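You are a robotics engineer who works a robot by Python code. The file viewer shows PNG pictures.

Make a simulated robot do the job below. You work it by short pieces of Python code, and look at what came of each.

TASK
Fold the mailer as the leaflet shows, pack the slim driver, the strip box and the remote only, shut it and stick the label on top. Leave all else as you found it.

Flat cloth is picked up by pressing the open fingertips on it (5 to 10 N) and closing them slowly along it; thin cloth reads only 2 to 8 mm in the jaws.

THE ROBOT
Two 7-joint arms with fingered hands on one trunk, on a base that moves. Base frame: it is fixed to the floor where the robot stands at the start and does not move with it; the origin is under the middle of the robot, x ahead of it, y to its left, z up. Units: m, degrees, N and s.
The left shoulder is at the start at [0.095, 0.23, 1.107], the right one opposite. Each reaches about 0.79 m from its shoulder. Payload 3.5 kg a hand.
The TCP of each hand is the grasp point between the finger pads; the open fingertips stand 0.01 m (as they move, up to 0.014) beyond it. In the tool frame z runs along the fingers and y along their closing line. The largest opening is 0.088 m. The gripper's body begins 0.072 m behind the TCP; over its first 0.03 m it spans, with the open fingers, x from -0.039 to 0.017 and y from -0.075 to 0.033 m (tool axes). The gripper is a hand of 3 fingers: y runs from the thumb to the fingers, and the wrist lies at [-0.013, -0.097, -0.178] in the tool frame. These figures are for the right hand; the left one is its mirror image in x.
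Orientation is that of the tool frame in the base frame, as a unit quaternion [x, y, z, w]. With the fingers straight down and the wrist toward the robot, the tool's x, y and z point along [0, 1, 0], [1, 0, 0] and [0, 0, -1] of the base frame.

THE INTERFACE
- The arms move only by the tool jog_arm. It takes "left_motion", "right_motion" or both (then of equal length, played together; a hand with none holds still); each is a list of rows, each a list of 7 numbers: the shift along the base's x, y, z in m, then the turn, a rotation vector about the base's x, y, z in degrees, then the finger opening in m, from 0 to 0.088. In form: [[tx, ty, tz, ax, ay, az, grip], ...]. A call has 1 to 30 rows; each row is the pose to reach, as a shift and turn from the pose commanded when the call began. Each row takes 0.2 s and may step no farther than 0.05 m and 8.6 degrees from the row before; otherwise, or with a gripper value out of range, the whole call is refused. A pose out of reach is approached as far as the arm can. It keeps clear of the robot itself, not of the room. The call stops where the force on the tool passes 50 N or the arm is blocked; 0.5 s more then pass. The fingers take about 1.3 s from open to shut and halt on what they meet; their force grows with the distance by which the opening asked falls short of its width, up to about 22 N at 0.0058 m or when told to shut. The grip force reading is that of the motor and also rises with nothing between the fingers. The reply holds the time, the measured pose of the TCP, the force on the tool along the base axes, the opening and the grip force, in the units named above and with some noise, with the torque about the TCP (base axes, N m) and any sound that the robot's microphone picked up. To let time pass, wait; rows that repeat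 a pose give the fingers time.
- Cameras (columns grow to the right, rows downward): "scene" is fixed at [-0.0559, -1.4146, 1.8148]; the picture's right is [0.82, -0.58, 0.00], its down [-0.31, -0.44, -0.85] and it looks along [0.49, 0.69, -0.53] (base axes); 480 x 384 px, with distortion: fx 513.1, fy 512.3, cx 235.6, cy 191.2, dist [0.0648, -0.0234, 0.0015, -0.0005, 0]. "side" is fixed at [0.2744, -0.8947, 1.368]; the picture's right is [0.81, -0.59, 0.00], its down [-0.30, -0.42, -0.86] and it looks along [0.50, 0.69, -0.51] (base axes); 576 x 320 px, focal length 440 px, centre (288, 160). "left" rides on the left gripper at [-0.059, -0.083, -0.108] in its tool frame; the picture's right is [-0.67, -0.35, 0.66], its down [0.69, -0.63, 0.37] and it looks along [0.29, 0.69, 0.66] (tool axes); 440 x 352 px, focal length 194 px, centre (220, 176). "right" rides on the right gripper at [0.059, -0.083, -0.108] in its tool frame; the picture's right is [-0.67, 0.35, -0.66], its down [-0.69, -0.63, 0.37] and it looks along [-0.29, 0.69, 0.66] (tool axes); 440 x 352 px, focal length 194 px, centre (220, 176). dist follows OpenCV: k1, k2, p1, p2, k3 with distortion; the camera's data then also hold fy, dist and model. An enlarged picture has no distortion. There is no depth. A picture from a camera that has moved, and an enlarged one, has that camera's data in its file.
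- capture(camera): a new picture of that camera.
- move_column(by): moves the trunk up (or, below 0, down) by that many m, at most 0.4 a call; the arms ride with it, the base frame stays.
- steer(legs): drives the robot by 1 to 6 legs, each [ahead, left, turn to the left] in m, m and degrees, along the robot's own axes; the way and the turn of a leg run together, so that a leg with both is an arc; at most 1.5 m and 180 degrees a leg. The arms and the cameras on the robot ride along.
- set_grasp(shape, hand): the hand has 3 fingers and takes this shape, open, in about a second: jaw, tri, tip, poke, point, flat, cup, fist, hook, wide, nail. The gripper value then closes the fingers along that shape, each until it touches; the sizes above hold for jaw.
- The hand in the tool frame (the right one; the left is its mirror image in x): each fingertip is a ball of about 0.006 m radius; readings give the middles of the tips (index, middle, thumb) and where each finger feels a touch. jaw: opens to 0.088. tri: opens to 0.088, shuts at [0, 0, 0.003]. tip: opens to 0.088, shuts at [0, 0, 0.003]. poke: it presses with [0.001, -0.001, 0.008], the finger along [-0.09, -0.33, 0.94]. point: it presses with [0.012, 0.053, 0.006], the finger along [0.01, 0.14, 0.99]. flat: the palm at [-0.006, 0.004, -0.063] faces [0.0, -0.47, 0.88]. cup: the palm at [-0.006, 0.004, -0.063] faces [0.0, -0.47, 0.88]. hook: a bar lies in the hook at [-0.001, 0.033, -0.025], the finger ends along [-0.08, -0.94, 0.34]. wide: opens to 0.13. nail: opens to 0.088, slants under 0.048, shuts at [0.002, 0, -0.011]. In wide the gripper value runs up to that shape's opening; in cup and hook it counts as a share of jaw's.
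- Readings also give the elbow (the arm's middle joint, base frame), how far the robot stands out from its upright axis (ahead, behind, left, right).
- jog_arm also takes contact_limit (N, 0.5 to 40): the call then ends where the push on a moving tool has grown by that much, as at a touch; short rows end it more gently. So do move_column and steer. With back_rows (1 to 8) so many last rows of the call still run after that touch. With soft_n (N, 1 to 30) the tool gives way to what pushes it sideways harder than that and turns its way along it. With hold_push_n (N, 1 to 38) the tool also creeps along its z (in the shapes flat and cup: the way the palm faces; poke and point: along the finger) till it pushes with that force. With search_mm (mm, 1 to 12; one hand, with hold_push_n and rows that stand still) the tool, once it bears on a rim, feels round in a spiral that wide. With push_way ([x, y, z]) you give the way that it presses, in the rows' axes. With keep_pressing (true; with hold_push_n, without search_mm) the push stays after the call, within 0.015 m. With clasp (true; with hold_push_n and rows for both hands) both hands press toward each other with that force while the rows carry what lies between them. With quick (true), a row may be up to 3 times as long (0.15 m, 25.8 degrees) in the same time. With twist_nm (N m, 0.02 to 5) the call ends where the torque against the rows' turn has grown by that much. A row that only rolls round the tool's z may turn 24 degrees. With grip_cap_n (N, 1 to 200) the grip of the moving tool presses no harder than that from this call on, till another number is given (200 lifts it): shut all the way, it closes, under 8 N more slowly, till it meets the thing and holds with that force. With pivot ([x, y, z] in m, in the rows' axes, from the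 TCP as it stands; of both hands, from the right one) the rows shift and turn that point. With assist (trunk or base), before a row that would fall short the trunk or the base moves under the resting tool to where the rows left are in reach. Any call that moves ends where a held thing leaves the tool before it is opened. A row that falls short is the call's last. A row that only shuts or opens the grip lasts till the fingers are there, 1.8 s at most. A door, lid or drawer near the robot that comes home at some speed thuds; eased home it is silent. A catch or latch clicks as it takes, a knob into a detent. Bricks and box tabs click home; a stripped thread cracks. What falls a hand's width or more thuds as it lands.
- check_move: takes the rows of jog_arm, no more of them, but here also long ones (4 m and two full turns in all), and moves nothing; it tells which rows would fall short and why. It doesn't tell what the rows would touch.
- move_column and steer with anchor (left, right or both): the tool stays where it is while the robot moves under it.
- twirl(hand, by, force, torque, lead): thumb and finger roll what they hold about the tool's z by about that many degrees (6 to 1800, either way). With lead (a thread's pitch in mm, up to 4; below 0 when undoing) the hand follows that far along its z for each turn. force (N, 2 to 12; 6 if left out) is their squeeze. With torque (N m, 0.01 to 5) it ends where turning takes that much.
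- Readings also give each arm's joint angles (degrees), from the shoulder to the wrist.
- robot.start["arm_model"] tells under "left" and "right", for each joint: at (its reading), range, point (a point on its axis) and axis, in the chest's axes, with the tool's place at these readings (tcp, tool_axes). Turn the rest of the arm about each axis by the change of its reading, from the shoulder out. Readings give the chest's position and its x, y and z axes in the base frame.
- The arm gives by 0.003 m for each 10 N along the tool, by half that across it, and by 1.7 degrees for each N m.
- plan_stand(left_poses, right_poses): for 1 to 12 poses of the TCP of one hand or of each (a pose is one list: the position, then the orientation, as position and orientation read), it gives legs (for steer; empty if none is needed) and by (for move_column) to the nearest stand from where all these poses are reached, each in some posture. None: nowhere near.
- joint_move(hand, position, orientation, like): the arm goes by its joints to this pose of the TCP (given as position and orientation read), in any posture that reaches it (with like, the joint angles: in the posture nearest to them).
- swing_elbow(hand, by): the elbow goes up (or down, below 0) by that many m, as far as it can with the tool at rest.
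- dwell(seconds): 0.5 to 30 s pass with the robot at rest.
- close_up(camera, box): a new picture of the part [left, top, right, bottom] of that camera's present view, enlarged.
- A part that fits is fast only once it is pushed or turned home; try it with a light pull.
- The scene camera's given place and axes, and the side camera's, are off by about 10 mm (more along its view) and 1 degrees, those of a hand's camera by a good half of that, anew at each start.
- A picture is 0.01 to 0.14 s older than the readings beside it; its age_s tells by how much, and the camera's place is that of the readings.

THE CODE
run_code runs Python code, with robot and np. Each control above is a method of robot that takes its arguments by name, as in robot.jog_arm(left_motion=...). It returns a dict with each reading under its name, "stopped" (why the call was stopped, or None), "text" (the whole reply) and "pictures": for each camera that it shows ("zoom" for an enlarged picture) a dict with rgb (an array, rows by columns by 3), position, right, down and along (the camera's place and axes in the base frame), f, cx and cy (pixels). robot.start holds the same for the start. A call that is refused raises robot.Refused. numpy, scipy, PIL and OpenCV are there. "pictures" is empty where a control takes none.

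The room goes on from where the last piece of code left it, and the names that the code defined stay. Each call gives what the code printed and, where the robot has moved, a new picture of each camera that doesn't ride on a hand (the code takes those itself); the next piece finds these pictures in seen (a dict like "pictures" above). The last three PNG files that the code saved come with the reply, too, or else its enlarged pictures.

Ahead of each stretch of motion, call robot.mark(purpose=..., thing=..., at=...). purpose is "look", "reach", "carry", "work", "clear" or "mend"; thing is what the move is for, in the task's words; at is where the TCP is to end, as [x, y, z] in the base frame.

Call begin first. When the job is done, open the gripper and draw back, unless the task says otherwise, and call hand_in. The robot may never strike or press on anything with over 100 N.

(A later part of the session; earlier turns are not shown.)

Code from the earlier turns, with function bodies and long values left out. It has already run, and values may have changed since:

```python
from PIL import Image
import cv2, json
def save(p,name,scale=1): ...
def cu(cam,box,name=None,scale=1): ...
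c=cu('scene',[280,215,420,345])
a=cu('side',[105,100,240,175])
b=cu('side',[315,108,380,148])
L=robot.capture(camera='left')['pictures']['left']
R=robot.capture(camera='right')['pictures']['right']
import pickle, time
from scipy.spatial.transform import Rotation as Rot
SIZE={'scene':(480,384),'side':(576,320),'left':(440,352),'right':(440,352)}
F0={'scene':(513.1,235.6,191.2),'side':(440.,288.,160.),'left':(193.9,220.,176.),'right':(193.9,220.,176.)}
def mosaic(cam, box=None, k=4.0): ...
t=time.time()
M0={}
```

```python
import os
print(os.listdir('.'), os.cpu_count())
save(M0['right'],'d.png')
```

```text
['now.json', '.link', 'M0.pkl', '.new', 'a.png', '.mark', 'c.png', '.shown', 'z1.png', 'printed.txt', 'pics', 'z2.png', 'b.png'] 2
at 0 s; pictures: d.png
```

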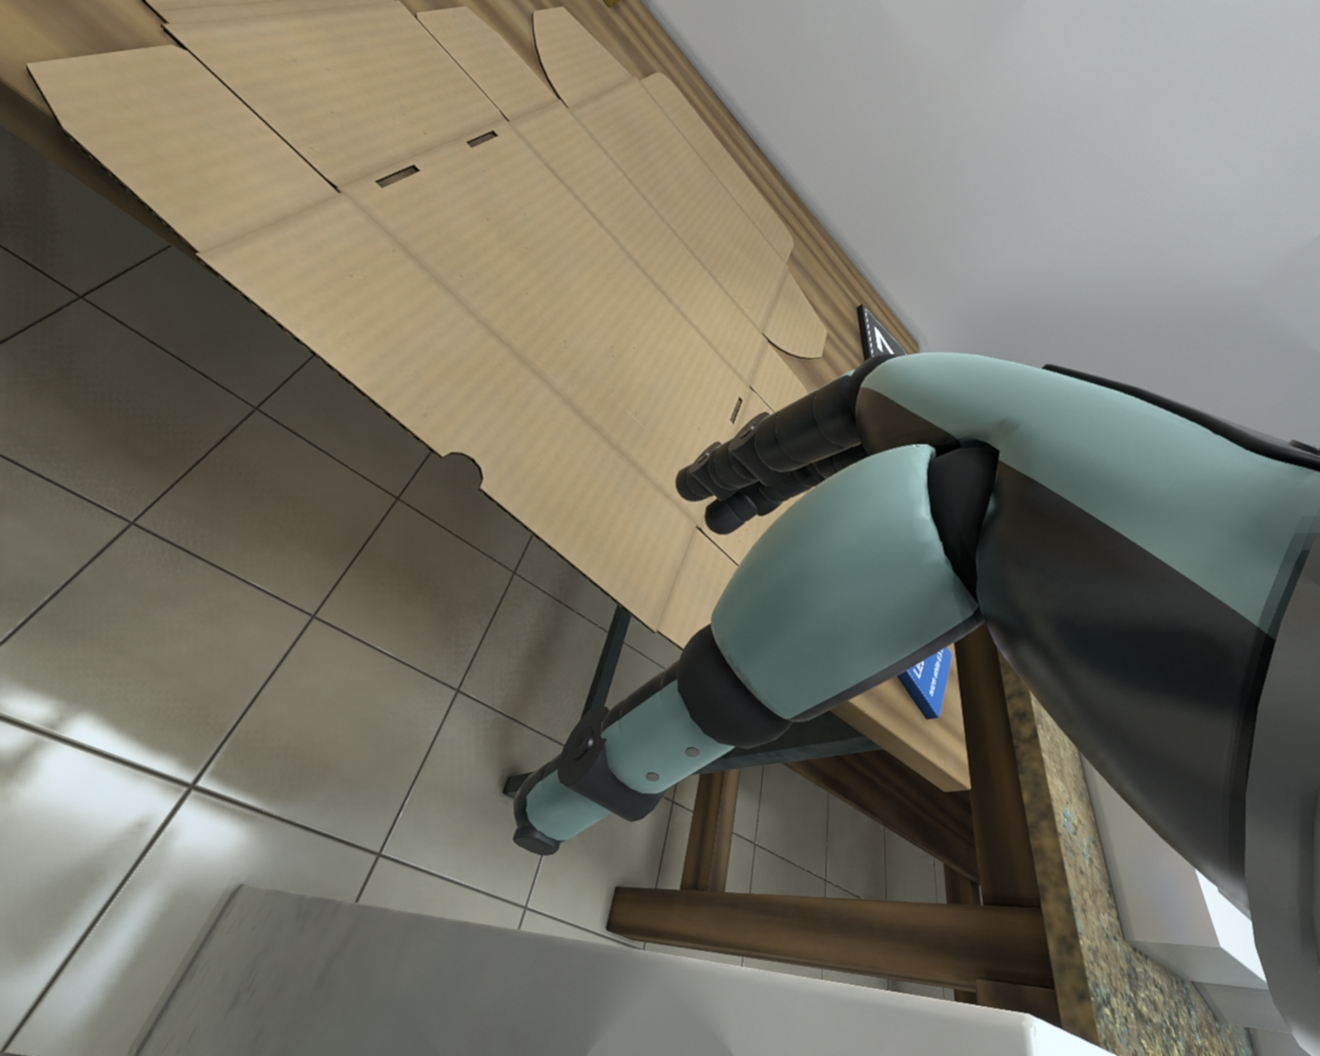

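View /workdir/runs/start0/a.png

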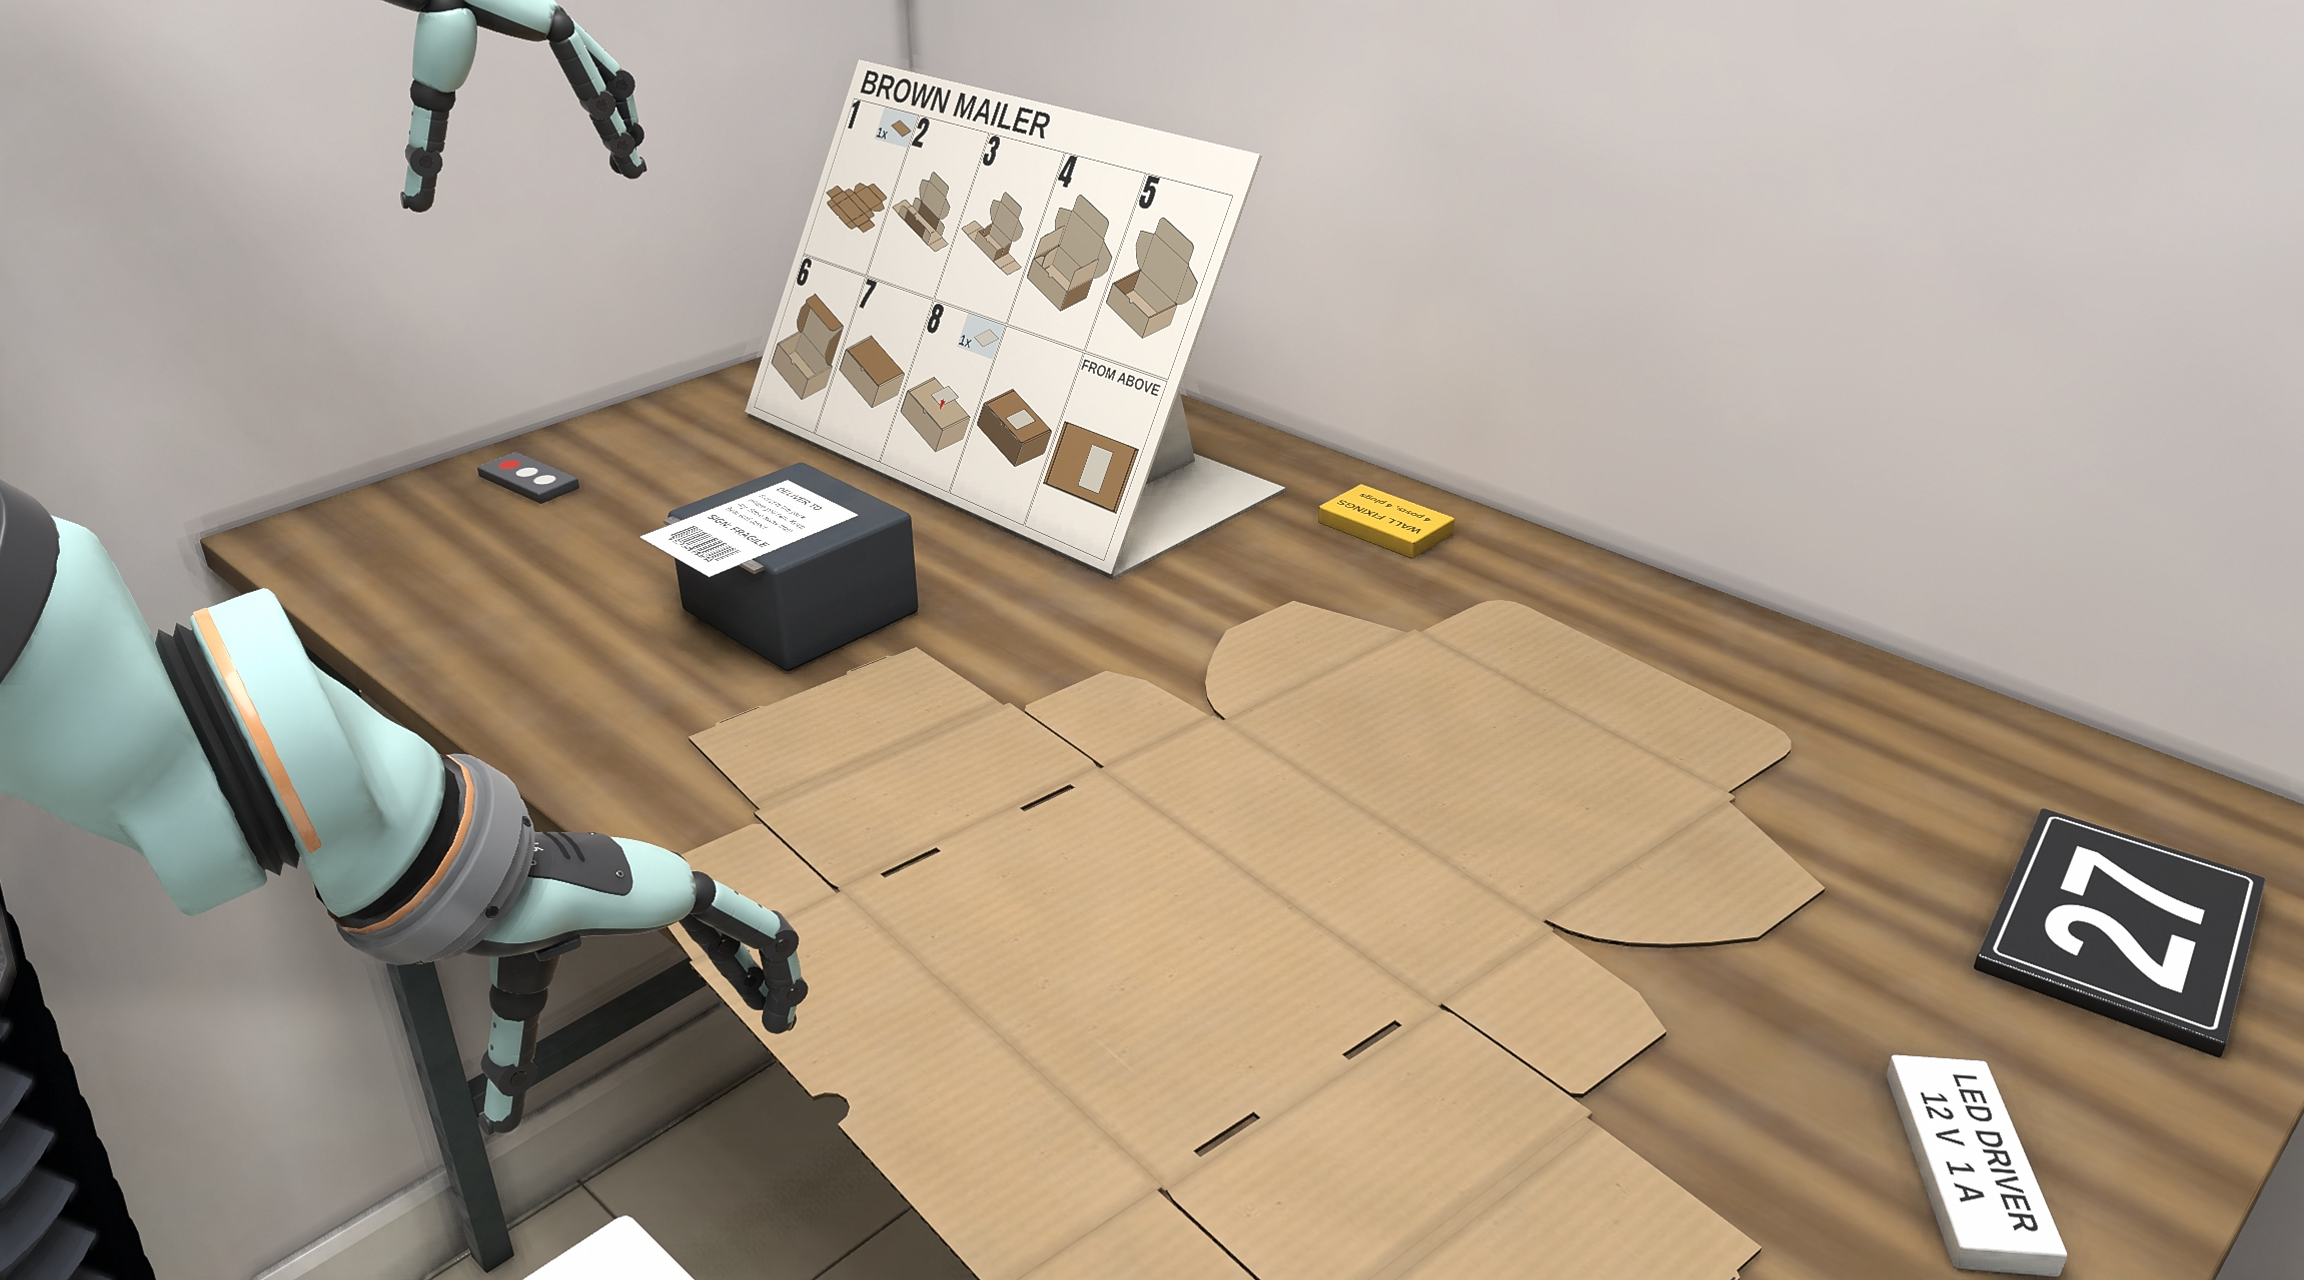

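View /workdir/runs/start0/b.png

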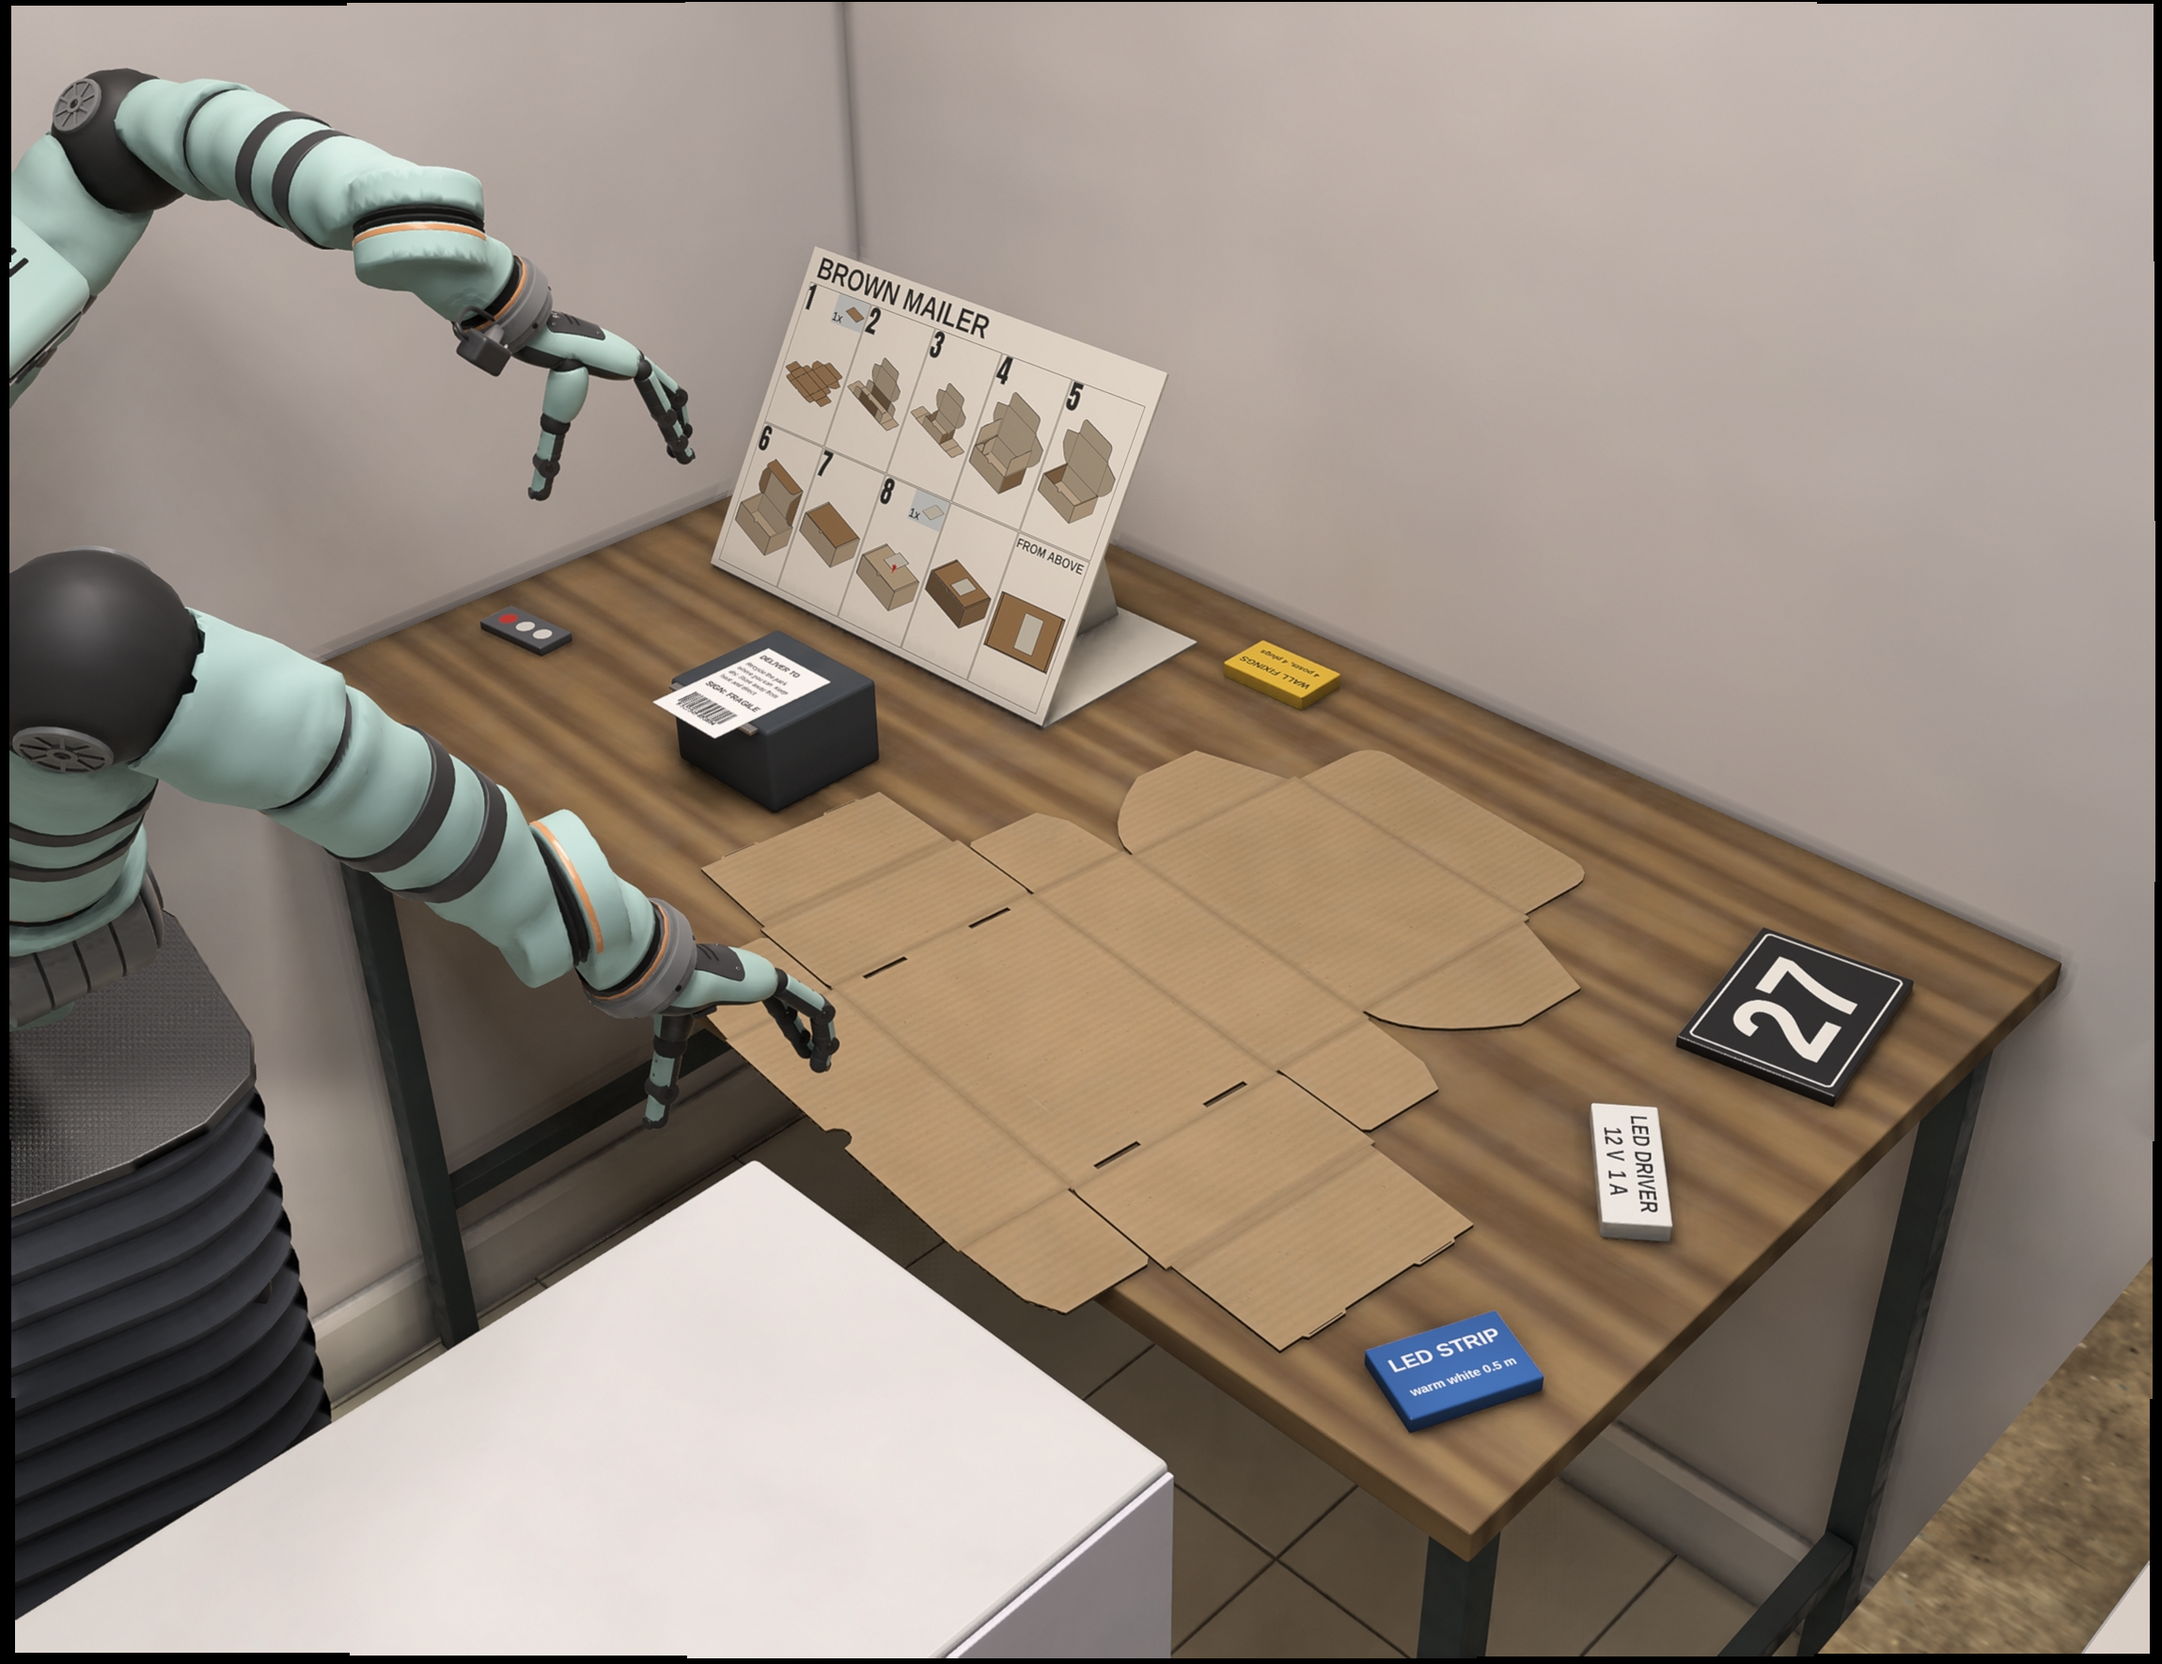

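```python
from scipy.optimize import least_squares
def Rcam(p): return np.array([p['right'],p['down'],p['along']]).T
def proj(p,X):
    X=np.atleast_2d(X); c=(X-p['position'])@Rcam(p)
    return np.stack([p['cx']+p['f']*c[:,0]/c[:,2]-0.5,p['cy']+p['f']*c[:,1]/c[:,2]-0.5],1)
def ray(p,uv):
    d=Rcam(p)@np.array([(uv[0]+0.5-p['cx'])/p['f'],(uv[1]+0.5-p['cy'])/p['f'],1.]); return d/np.linalg.norm(d)
def onz(p,uv,z):
    d=ray(p,uv); return p['position']+d*(z-p['position'][2])/d[2]
def onplane(p,uv,P0,n):
    d=ray(p,uv); return p['position']+d*np.dot(np.array(P0)-p['position'],n)/np.dot(d,n)
def tri(obs):
    A=np.zeros((3,3)); b=np.zeros(3)
    for p,uv in obs:
        d=ray(p,uv); Mx=np.eye(3)-np.outer(d,d); A+=Mx; b+=Mx@p['position']
    X=np.linalg.solve(A,b)
    return X,[round(float(np.linalg.norm(np.cross(X-p['position'],ray(p,uv)))),4) for p,uv in obs]
def adj(p,d):
    q=dict(p); R=Rcam(p); U,_,Vt=np.linalg.svd(R); R=U@Vt
    R2=R@Rot.from_rotvec(d[3:6]).as_matrix()
    q['position']=np.array(p['position'])+R@d[:3]; q['right'],q['down'],q['along']=R2.T
    return q
s=2300/2184
def S(u,v): return (u*s,v*s)
OBS={
'A':dict(side=(838,889),scene=S(839,998),left=(1561,741),right=(339,190)),
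'B':dict(side=(1102,767),scene=S(1042,902),left=(1273,570),right=(508,120)),
'C':dict(side=(1442,1006),scene=S(1291,1082),left=(1636,204),right=(750,388)),
'D':dict(side=(1160,1190),scene=S(1081,1202),right=(697,527)),
'E':dict(side=(1223,718),scene=S(1143,862),left=(1187,505),right=(567,106)),
'F':dict(side=(1546,922),scene=S(1379,1023),left=(1474,199),right=(764,334)),
'G':dict(side=(689,739),scene=S(709,878),left=(1255,979)),
'H':dict(side=(917,648),scene=S(888,800),left=(1077,781)),
'I':dict(side=(1760,1248),scene=S(1488,1238)),
'J':dict(side=(1824,888),scene=S(1596,997),left=(1390,86),right=(827,329)),
'K':dict(side=(1294,601),scene=S(1208,759),left=(1016,515),right=(563,7)),
'L':dict(side=(1666,1033),scene=S(1452,1100),left=(1630,70)),
'M':dict(left=(1565,974),right=(28,64)),
's1':dict(side=(910,862),scene=S(894,977),left=(1483,683),right=(397,176)),
's2':dict(side=(1047,797),scene=S(999,927),left=(1335,595),right=(482,139)),
's3':dict(side=(1371,1039),scene=S(1237,1104),right=(737,410)),
's4':dict(side=(1227,1134),scene=S(1128,1166)),
'lab1':dict(side=(640,537),scene=S(660,709)),
'lab2':dict(side=(709,576),scene=S(722,745),left=(1071,942)),
'lab3':dict(side=(858,516),scene=S(838,688),left=(954,813)),
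'lab4':dict(side=(783,480),scene=S(776,655),left=(883,904)),
'lf1':dict(side=(1259,155),scene=S(1178,377),left=(654,419)),
'lf2':dict(side=(1111,573),scene=S(1052,732),left=(970,651)),
'lf3':dict(side=(858,60),scene=S(823,249)),
'lf4':dict(side=(746,412),scene=S(719,569),left=(687,1031)),
'red':dict(side=(509,465),scene=S(513,625),left=(725,1288)),
'wh':dict(side=(544,480),scene=S(547,640),left=(759,1238)),
'n27':dict(side=(2043,809),scene=S(1781,938),left=(1281,34),right=(861,306)),
}
st=robot.start
def toolR(q): return Rot.from_quat(q).as_matrix()
def tips(r,h): return np.array(r[h+'_position'])+np.array(r[h+'_fingertips'])@toolR(r[h+'_orientation']).T
TL=tips(st,'left'); TR=tips(st,'right')
KN=[(TL[2],dict(side=(419,199),scene=S(545,495),left=(1040,1150))),(TR[2],dict(side=(501,1116),scene=S(661,1128),right=(537,832))),
 (TL[0],dict(left=(835,660))),(TL[1],dict(left=(797,702))),(TR[0],dict(right=(693,483))),(TR[1],dict(right=(723,515),side=(779,1015),scene=S(829,1071)))]
cams=['side','scene','left','right']; names=list(OBS)
flat=['A','B','C','D','E','F','G','H','I','J','K','L','M','s1','s2','s3','s4']
X0=np.array([tri([(M0[c],uv) for c,uv in OBS[n].items()])[0] for n in names])
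def res(v):
    C={c:adj(M0[c],v[6*i:6*i+6]) for i,c in enumerate(cams)}; X=v[25:].reshape(-1,3); z=v[24]; r=[]
    for n,x in zip(names,X):
        for c,uv in OBS[n].items(): r+=list((proj(C[c],x)[0]-uv)/1.5)
        if n in flat: r.append((x[2]-z)/0.0007)
    for x,o in KN:
        for c,uv in o.items(): r+=list((proj(C[c],x)[0]-uv)/(6 if c in('side','scene') else 10))
    for i,c in enumerate(cams):
        k=1 if i<2 else 0.55
        r+=list(v[6*i:6*i+3]/(0.007*k))+list(v[6*i+3:6*i+6]/(np.radians(0.7)*k))
    return np.array(r)
sol=least_squares(res,np.r_[np.zeros(24),0.75,X0.ravel()],loss='soft_l1')
v=sol.x; CAL={c:v[6*i:6*i+6] for i,c in enumerate(cams)}
for c in cams: print(c,CAL[c][:3],np.degrees(CAL[c][3:]))
print('z',v[24],'cost',sol.cost)
C0={c:adj(M0[c],CAL[c]) for c in cams}
PT=dict(zip(names,v[25:].reshape(-1,3)))
for n in names: print(n,PT[n],{c:np.round(proj(C0[c],PT[n])[0]-uv,1).tolist() for c,uv in OBS[n].items()})
for x,o in KN: print(x,{c:np.round(proj(C0[c],x)[0]-uv,1).tolist() for c,uv in o.items()})
```

```text
side [-0.0037  0.0013 -0.0044] [ 0.1827 -0.2735 -0.0346]
scene [-0.0056 -0.0067  0.0095] [-0.1994  0.1482  0.2643]
left [-0.0011  0.0047  0.0062] [ 0.2915  0.0605 -0.3404]
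right [0.0003 0.0076 0.0065] [ 0.4293 -0.2044  0.292 ]
z 0.7809693149439921 cost 23.190031691938923
A [ 0.5604 -0.205   0.7813] {'side': [-0.3, 1.0], 'scene': [0.3, -0.2], 'left': [-0.5, 0.2], 'right': [0.1, 0.2]}
B [ 0.7378 -0.192   0.7808] {'side': [-0.5, -0.3], 'scene': [0.4, -0.0], 'left': [0.3, -0.4], 'right': [-0.0, -0.3]}
C [ 0.7575 -0.4556  0.7806] {'side': [-0.3, -0.3], 'scene': [0.3, -0.2], 'left': [0.4, -0.3], 'right': [0.1, -0.5]}
D [ 0.5796 -0.4687  0.7808] {'side': [0.6, -0.2], 'scene': [-0.7, -1.1], 'right': [-0.1, 1.3]}
E [ 0.8269 -0.1931  0.7809] {'side': [0.4, 0.3], 'scene': [-0.7, -0.1], 'left': [-0.1, -0.1], 'right': [0.3, -0.3]}
F [ 0.8451 -0.4414  0.7807] {'side': [0.3, -0.5], 'scene': [-0.4, -0.8], 'left': [0.4, -0.6], 'right': [-1.2, 0.2]}
G [ 0.5544 -0.0231  0.7809] {'side': [0.2, -0.5], 'scene': [-0.1, 0.0], 'left': [0.2, 0.1]}
H [ 0.7164 -0.0104  0.781 ] {'side': [-0.4, -0.2], 'scene': [0.6, 0.2], 'left': [0.0, 0.2]}
I [ 0.7623 -0.639   0.7809] {'side': [0.3, 0.5], 'scene': [-0.4, -1.0]}
J [ 0.9839 -0.5083  0.7812] {'side': [0.1, -0.4], 'scene': [-0.1, 0.6], 'left': [-0.4, 0.3], 'right': [-0.3, 2.6]}
K [ 0.954  -0.1067  0.7808] {'side': [-0.3, 0.6], 'scene': [-0.1, -0.3], 'left': [-0.2, -0.6], 'right': [0.4, -0.4]}
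L [ 0.8309 -0.5315  0.7809] {'side': [-0.1, -0.9], 'scene': [0.6, 0.2], 'left': [0.6, 0.4]}
M [ 0.4862 -0.1297  0.7812] {'left': [-0.3, -0.6], 'right': [-0.6, 0.5]}
s1 [ 0.603  -0.2065  0.7811] {'side': [0.2, 0.6], 'scene': [-0.4, 0.3], 'left': [-0.3, 0.7], 'right': [0.9, -0.2]}
s2 [ 0.695  -0.2     0.7812] {'side': [0.1, 0.9], 'scene': [0.1, 0.1], 'left': [-0.2, 1.2], 'right': [0.8, -0.3]}
s3 [ 0.714  -0.4533  0.7813] {'side': [0.4, 0.1], 'scene': [-0.1, 0.4], 'right': [-1.2, -0.2]}
s4 [ 0.6221 -0.4602  0.781 ] {'side': [-0.2, -0.1], 'scene': [0.2, 0.2]}
lab1 [0.5847 0.1009 0.8553] {'side': [0.0, -0.1], 'scene': [-0.0, 0.1]}
lab2 [0.5995 0.0282 0.8544] {'side': [-0.2, 0.1], 'scene': [-0.0, -0.0], 'left': [-0.1, -0.2]}
lab3 [0.7122 0.0501 0.8537] {'side': [-0.4, -0.7], 'scene': [0.8, 0.7], 'left': [0.0, 0.2]}
lab4 [0.696  0.1238 0.8552] {'side': [1.9, -0.1], 'scene': [-1.9, -0.3], 'left': [0.3, 0.1]}
lf1 [1.0199 0.0257 1.0443] {'side': [-0.4, -0.3], 'scene': [0.5, 0.3], 'left': [0.0, 0.1]}
lf2 [ 0.8736 -0.0047  0.7836] {'side': [-0.2, -0.1], 'scene': [0.2, 0.0], 'left': [0.0, 0.0]}
lf3 [0.9341 0.439  1.0438] {'side': [0.1, -0.0], 'scene': [-0.1, 0.0]}
lf4 [0.7873 0.4063 0.7829] {'side': [0.1, 0.1], 'scene': [-0.2, -0.1], 'left': [0.0, -0.1]}
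red [0.5915 0.414  0.7852] {'side': [0.2, 0.0], 'scene': [-0.1, -0.2], 'left': [0.1, 0.1]}
wh [0.6038 0.3691 0.7864] {'side': [0.2, -0.3], 'scene': [0.6, 0.2], 'left': [0.1, 0.6]}
n27 [ 1.1334 -0.5408  0.7868] {'side': [-0.6, 1.0], 'scene': [0.3, 0.3], 'left': [-0.8, -0.8], 'right': [0.3, -1.7]}
[ 0.4593 -0.0504  1.1312] {'side': [-5.3, -0.1], 'scene': [-1.4, 1.4], 'left': [-5.6, -28.8]}
[ 0.3429 -0.3992  0.9102] {'side': [-1.2, -1.7], 'scene': [0.3, 0.2], 'right': [7.6, -18.5]}
[ 0.5587 -0.0556  1.1291] {'left': [7.5, 6.9]}
[ 0.5592 -0.0417  1.1297] {'left': [3.3, 4.5]}
[ 0.4416 -0.394   0.9094] {'right': [-2.3, 3.7]}
[ 0.4426 -0.4082  0.908 ] {'right': [-4.2, 3.9], 'side': [-6.5, 2.9], 'scene': [-4.8, 2.2]}
at 0 s; pictures: none, as the robot has not moved
```

```python
ctr=(PT['A']+PT['B']+PT['C']+PT['D'])/4
ex=(PT['B']+PT['C']-PT['A']-PT['D']); ey=(PT['A']+PT['B']-PT['C']-PT['D'])
yaw=(np.arctan2(ex[1],ex[0])+3*np.arctan2(-ey[0],ey[1]))/4
print(ctr,np.degrees(yaw),np.degrees(np.arctan2(ex[1],ex[0])),np.degrees(np.arctan2(-ey[0],ey[1])))
def Rz(a): return Rot.from_euler('z',a).as_matrix()
def ortho(p,O,R,xr,yr,res=0.0005,z=0.0,grid=0.05):
    # picture up = +x, picture left = +y
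    xs=np.arange(xr[1],xr[0],-res); ys=np.arange(yr[1],yr[0],-res)
    XX,YY=np.meshgrid(xs,ys,indexing='ij'); P=np.stack([XX,YY,np.full_like(XX,z)],-1).reshape(-1,3)@R.T+O
    uv=proj(p,P).reshape(len(xs),len(ys),2).astype(np.float32)
    im=cv2.remap(np.ascontiguousarray(p['rgb']),uv[...,0],uv[...,1],cv2.INTER_CUBIC)
    if grid:
        ov=im.copy()
        for g in np.arange(np.ceil(xr[0]/grid),np.floor(xr[1]/grid)+1)*grid:
            r=int(round((xr[1]-g)/res)); cv2.line(ov,(0,r),(im.shape[1],r),(0,255,255),1); cv2.putText(im,'%.2f'%g,(2,r-2),0,0.45,(255,255,0),1);cv2.putText(ov,'%.2f'%g,(2,r-2),0,0.45,(255,255,0),1)
        for g in np.arange(np.ceil(yr[0]/grid),np.floor(yr[1]/grid)+1)*grid:
            c=int(round((yr[1]-g)/res)); cv2.line(ov,(c,0),(c,im.shape[0]),(0,255,255),1); cv2.putText(im,'%.2f'%g,(c+2,12),0,0.45,(255,255,0),1);cv2.putText(ov,'%.2f'%g,(c+2,12),0,0.45,(255,255,0),1)
        im=cv2.addWeighted(im,0.7,ov,0.3,0)
    return im
def show(im,name): Image.fromarray(im).save(name)
show(ortho(C0['scene'],ctr,Rz(yaw),(-0.22,0.48),(-0.38,0.38),0.0005),'a.png')
show(ortho(C0['scene'],np.array([0,0,0.778]),np.eye(3),(0.3,1.3),(-0.95,0.65),0.001,grid=0.1),'b.png')
for n in flat: print(n,(PT[n]-ctr)@Rz(yaw))
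```

```text
[ 0.6588 -0.3303  0.7809] 4.213364369987513 4.192236732437162 4.22040691583763
A [-0.089   0.1322  0.0004]
B [ 0.0889  0.1321 -0.0001]
C [ 0.0892 -0.1322 -0.0003]
D [-0.0892 -0.1322 -0.0001]
E [0.1777 0.1245 0.    ]
F [ 0.1776 -0.1244 -0.0002]
G [-0.0816  0.314  -0.    ]
H [0.081  0.3148 0.0001]
I [ 0.0805 -0.3154  0.    ]
J [ 0.3111 -0.2014  0.0004]
K [ 0.3108  0.2013 -0.0001]
L [ 0.1569 -0.2133  0.    ]
M [-0.1575  0.2128  0.0003]
s1 [-0.0466  0.1276  0.0002]
s2 [0.0456 0.1273 0.0003]
s3 [ 0.046  -0.1267  0.0004]
s4 [-0.0462 -0.1269  0.0001]
at 0 s; pictures: a.png, b.png
```

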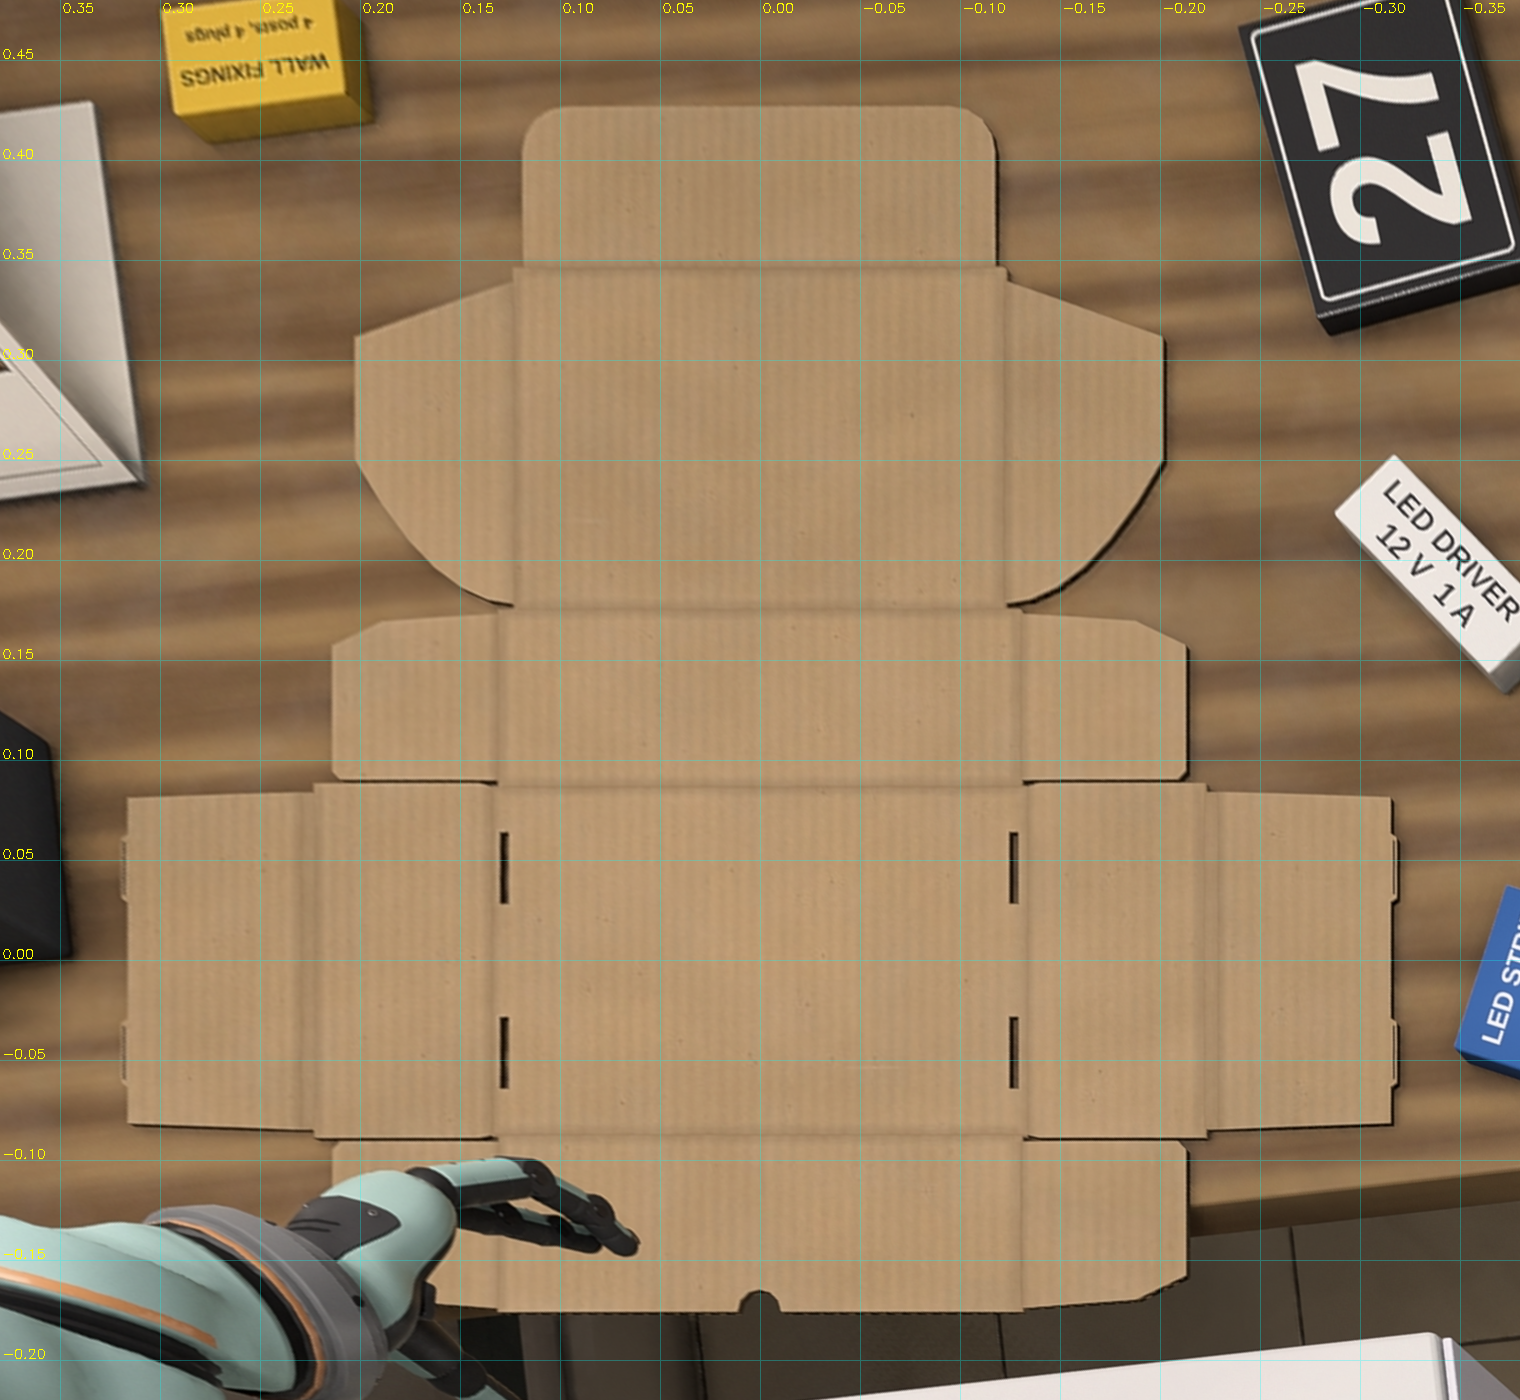

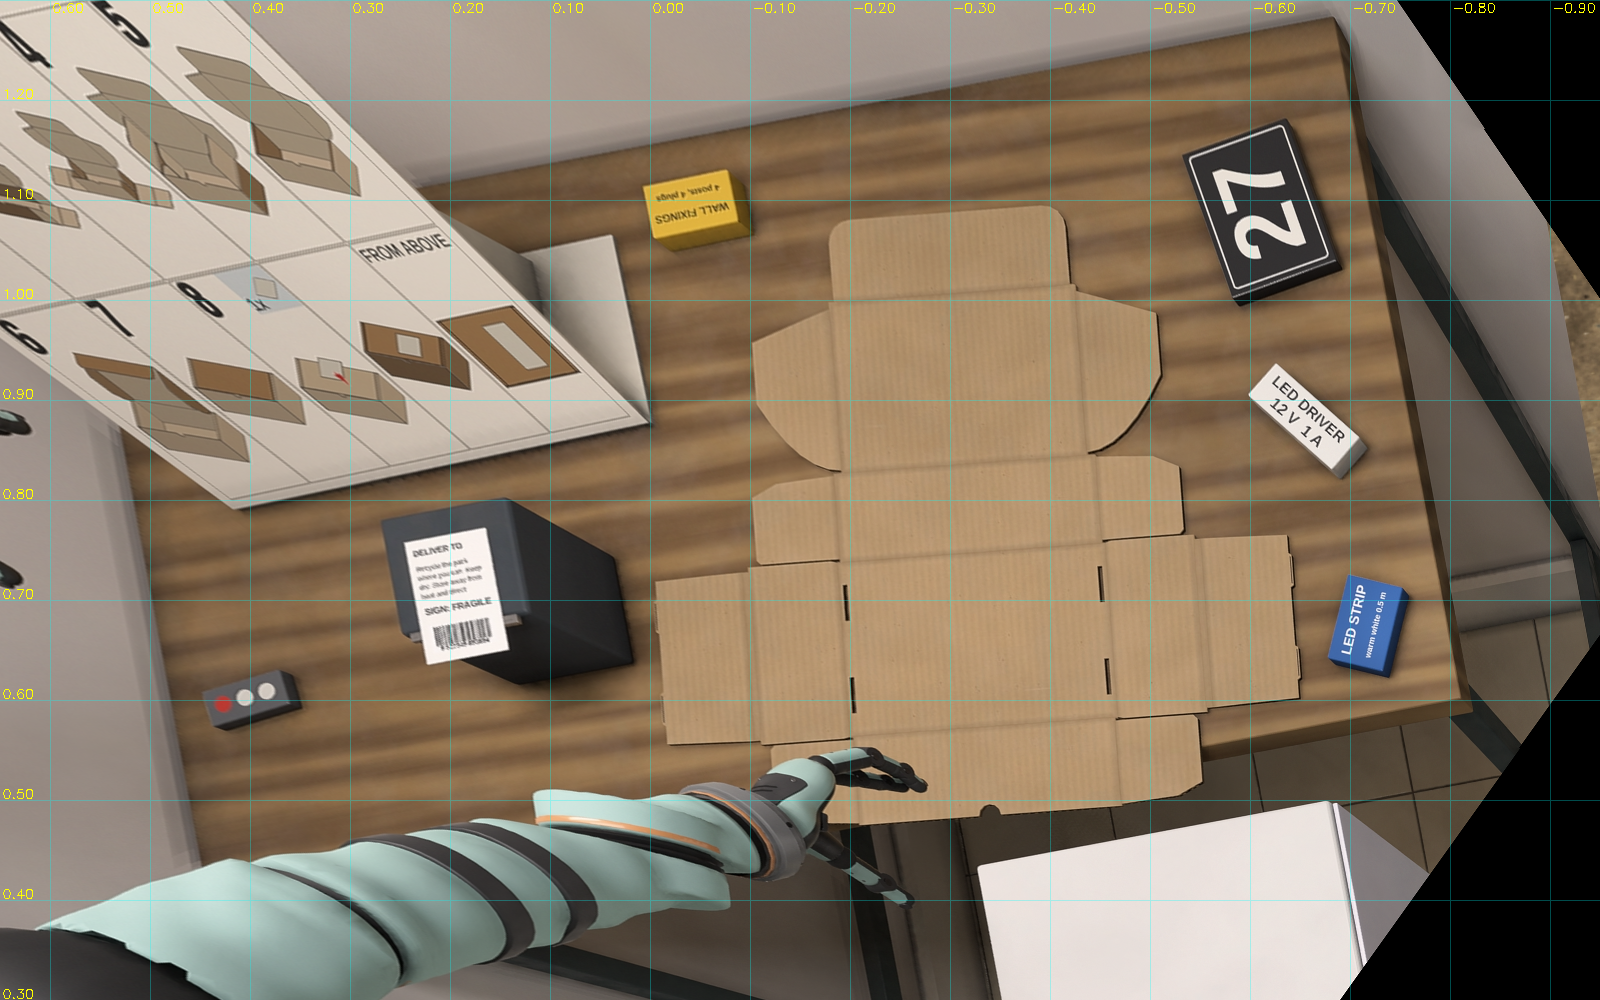

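```python
X,e=tri([(C0['side'],(625,1216)),(C0['scene'],S(762,1172)),(C0['right'],(1030,1015))]); print('cab corner',X,e)
zc=X[2]
for uv in [(1180,1478),(15,1637),(945,1672)]: print(onz(C0['scene'],S(*uv),zc))
print('cab floor corner',onz(C0['right'],(240,886),0.0),onz(C0['right'],(135,1050),0.0))
print('table corners',[onz(C0['scene'],S(*uv),0.778) for uv in [(1483,1550),(2082,973)]],onz(C0['side'],(200,541),0.778))
print('leg',onz(C0['side'],(490,1270),0.0))
a=cu('side',[90,0,186,60]); b=cu('side',[100,200,210,290]); 
Image.fromarray(np.vstack([a['rgb'],b['rgb']]).astype('uint8')).resize((1152,1280),Image.LANCZOS).save('a.png')
a=cu('left',[220,245,293,304]); b=cu('left',[155,130,228,189]);
Image.fromarray(np.vstack([a['rgb'],b['rgb']]).astype('uint8')).resize((880,1408),Image.LANCZOS).save('b.png')
```

```text
cab corner [ 0.355  -0.5019  0.9466] [0.0007, 0.0006, 0.0013]
[ 0.4103 -0.7957  0.9466]
[-0.0451 -0.576   0.9466]
[ 0.268  -0.8216  0.9466]
cab floor corner [ 0.353  -0.5063  0.    ] [ 0.1933 -0.5298  0.    ]
table corners [array([ 0.6012, -0.8098,  0.778 ]), array([ 1.283 , -0.6836,  0.778 ])] [0.3701 0.433  0.778 ]
leg [0.4175 0.3928 0.    ]
at 0 s; pictures: a.png, b.png
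```

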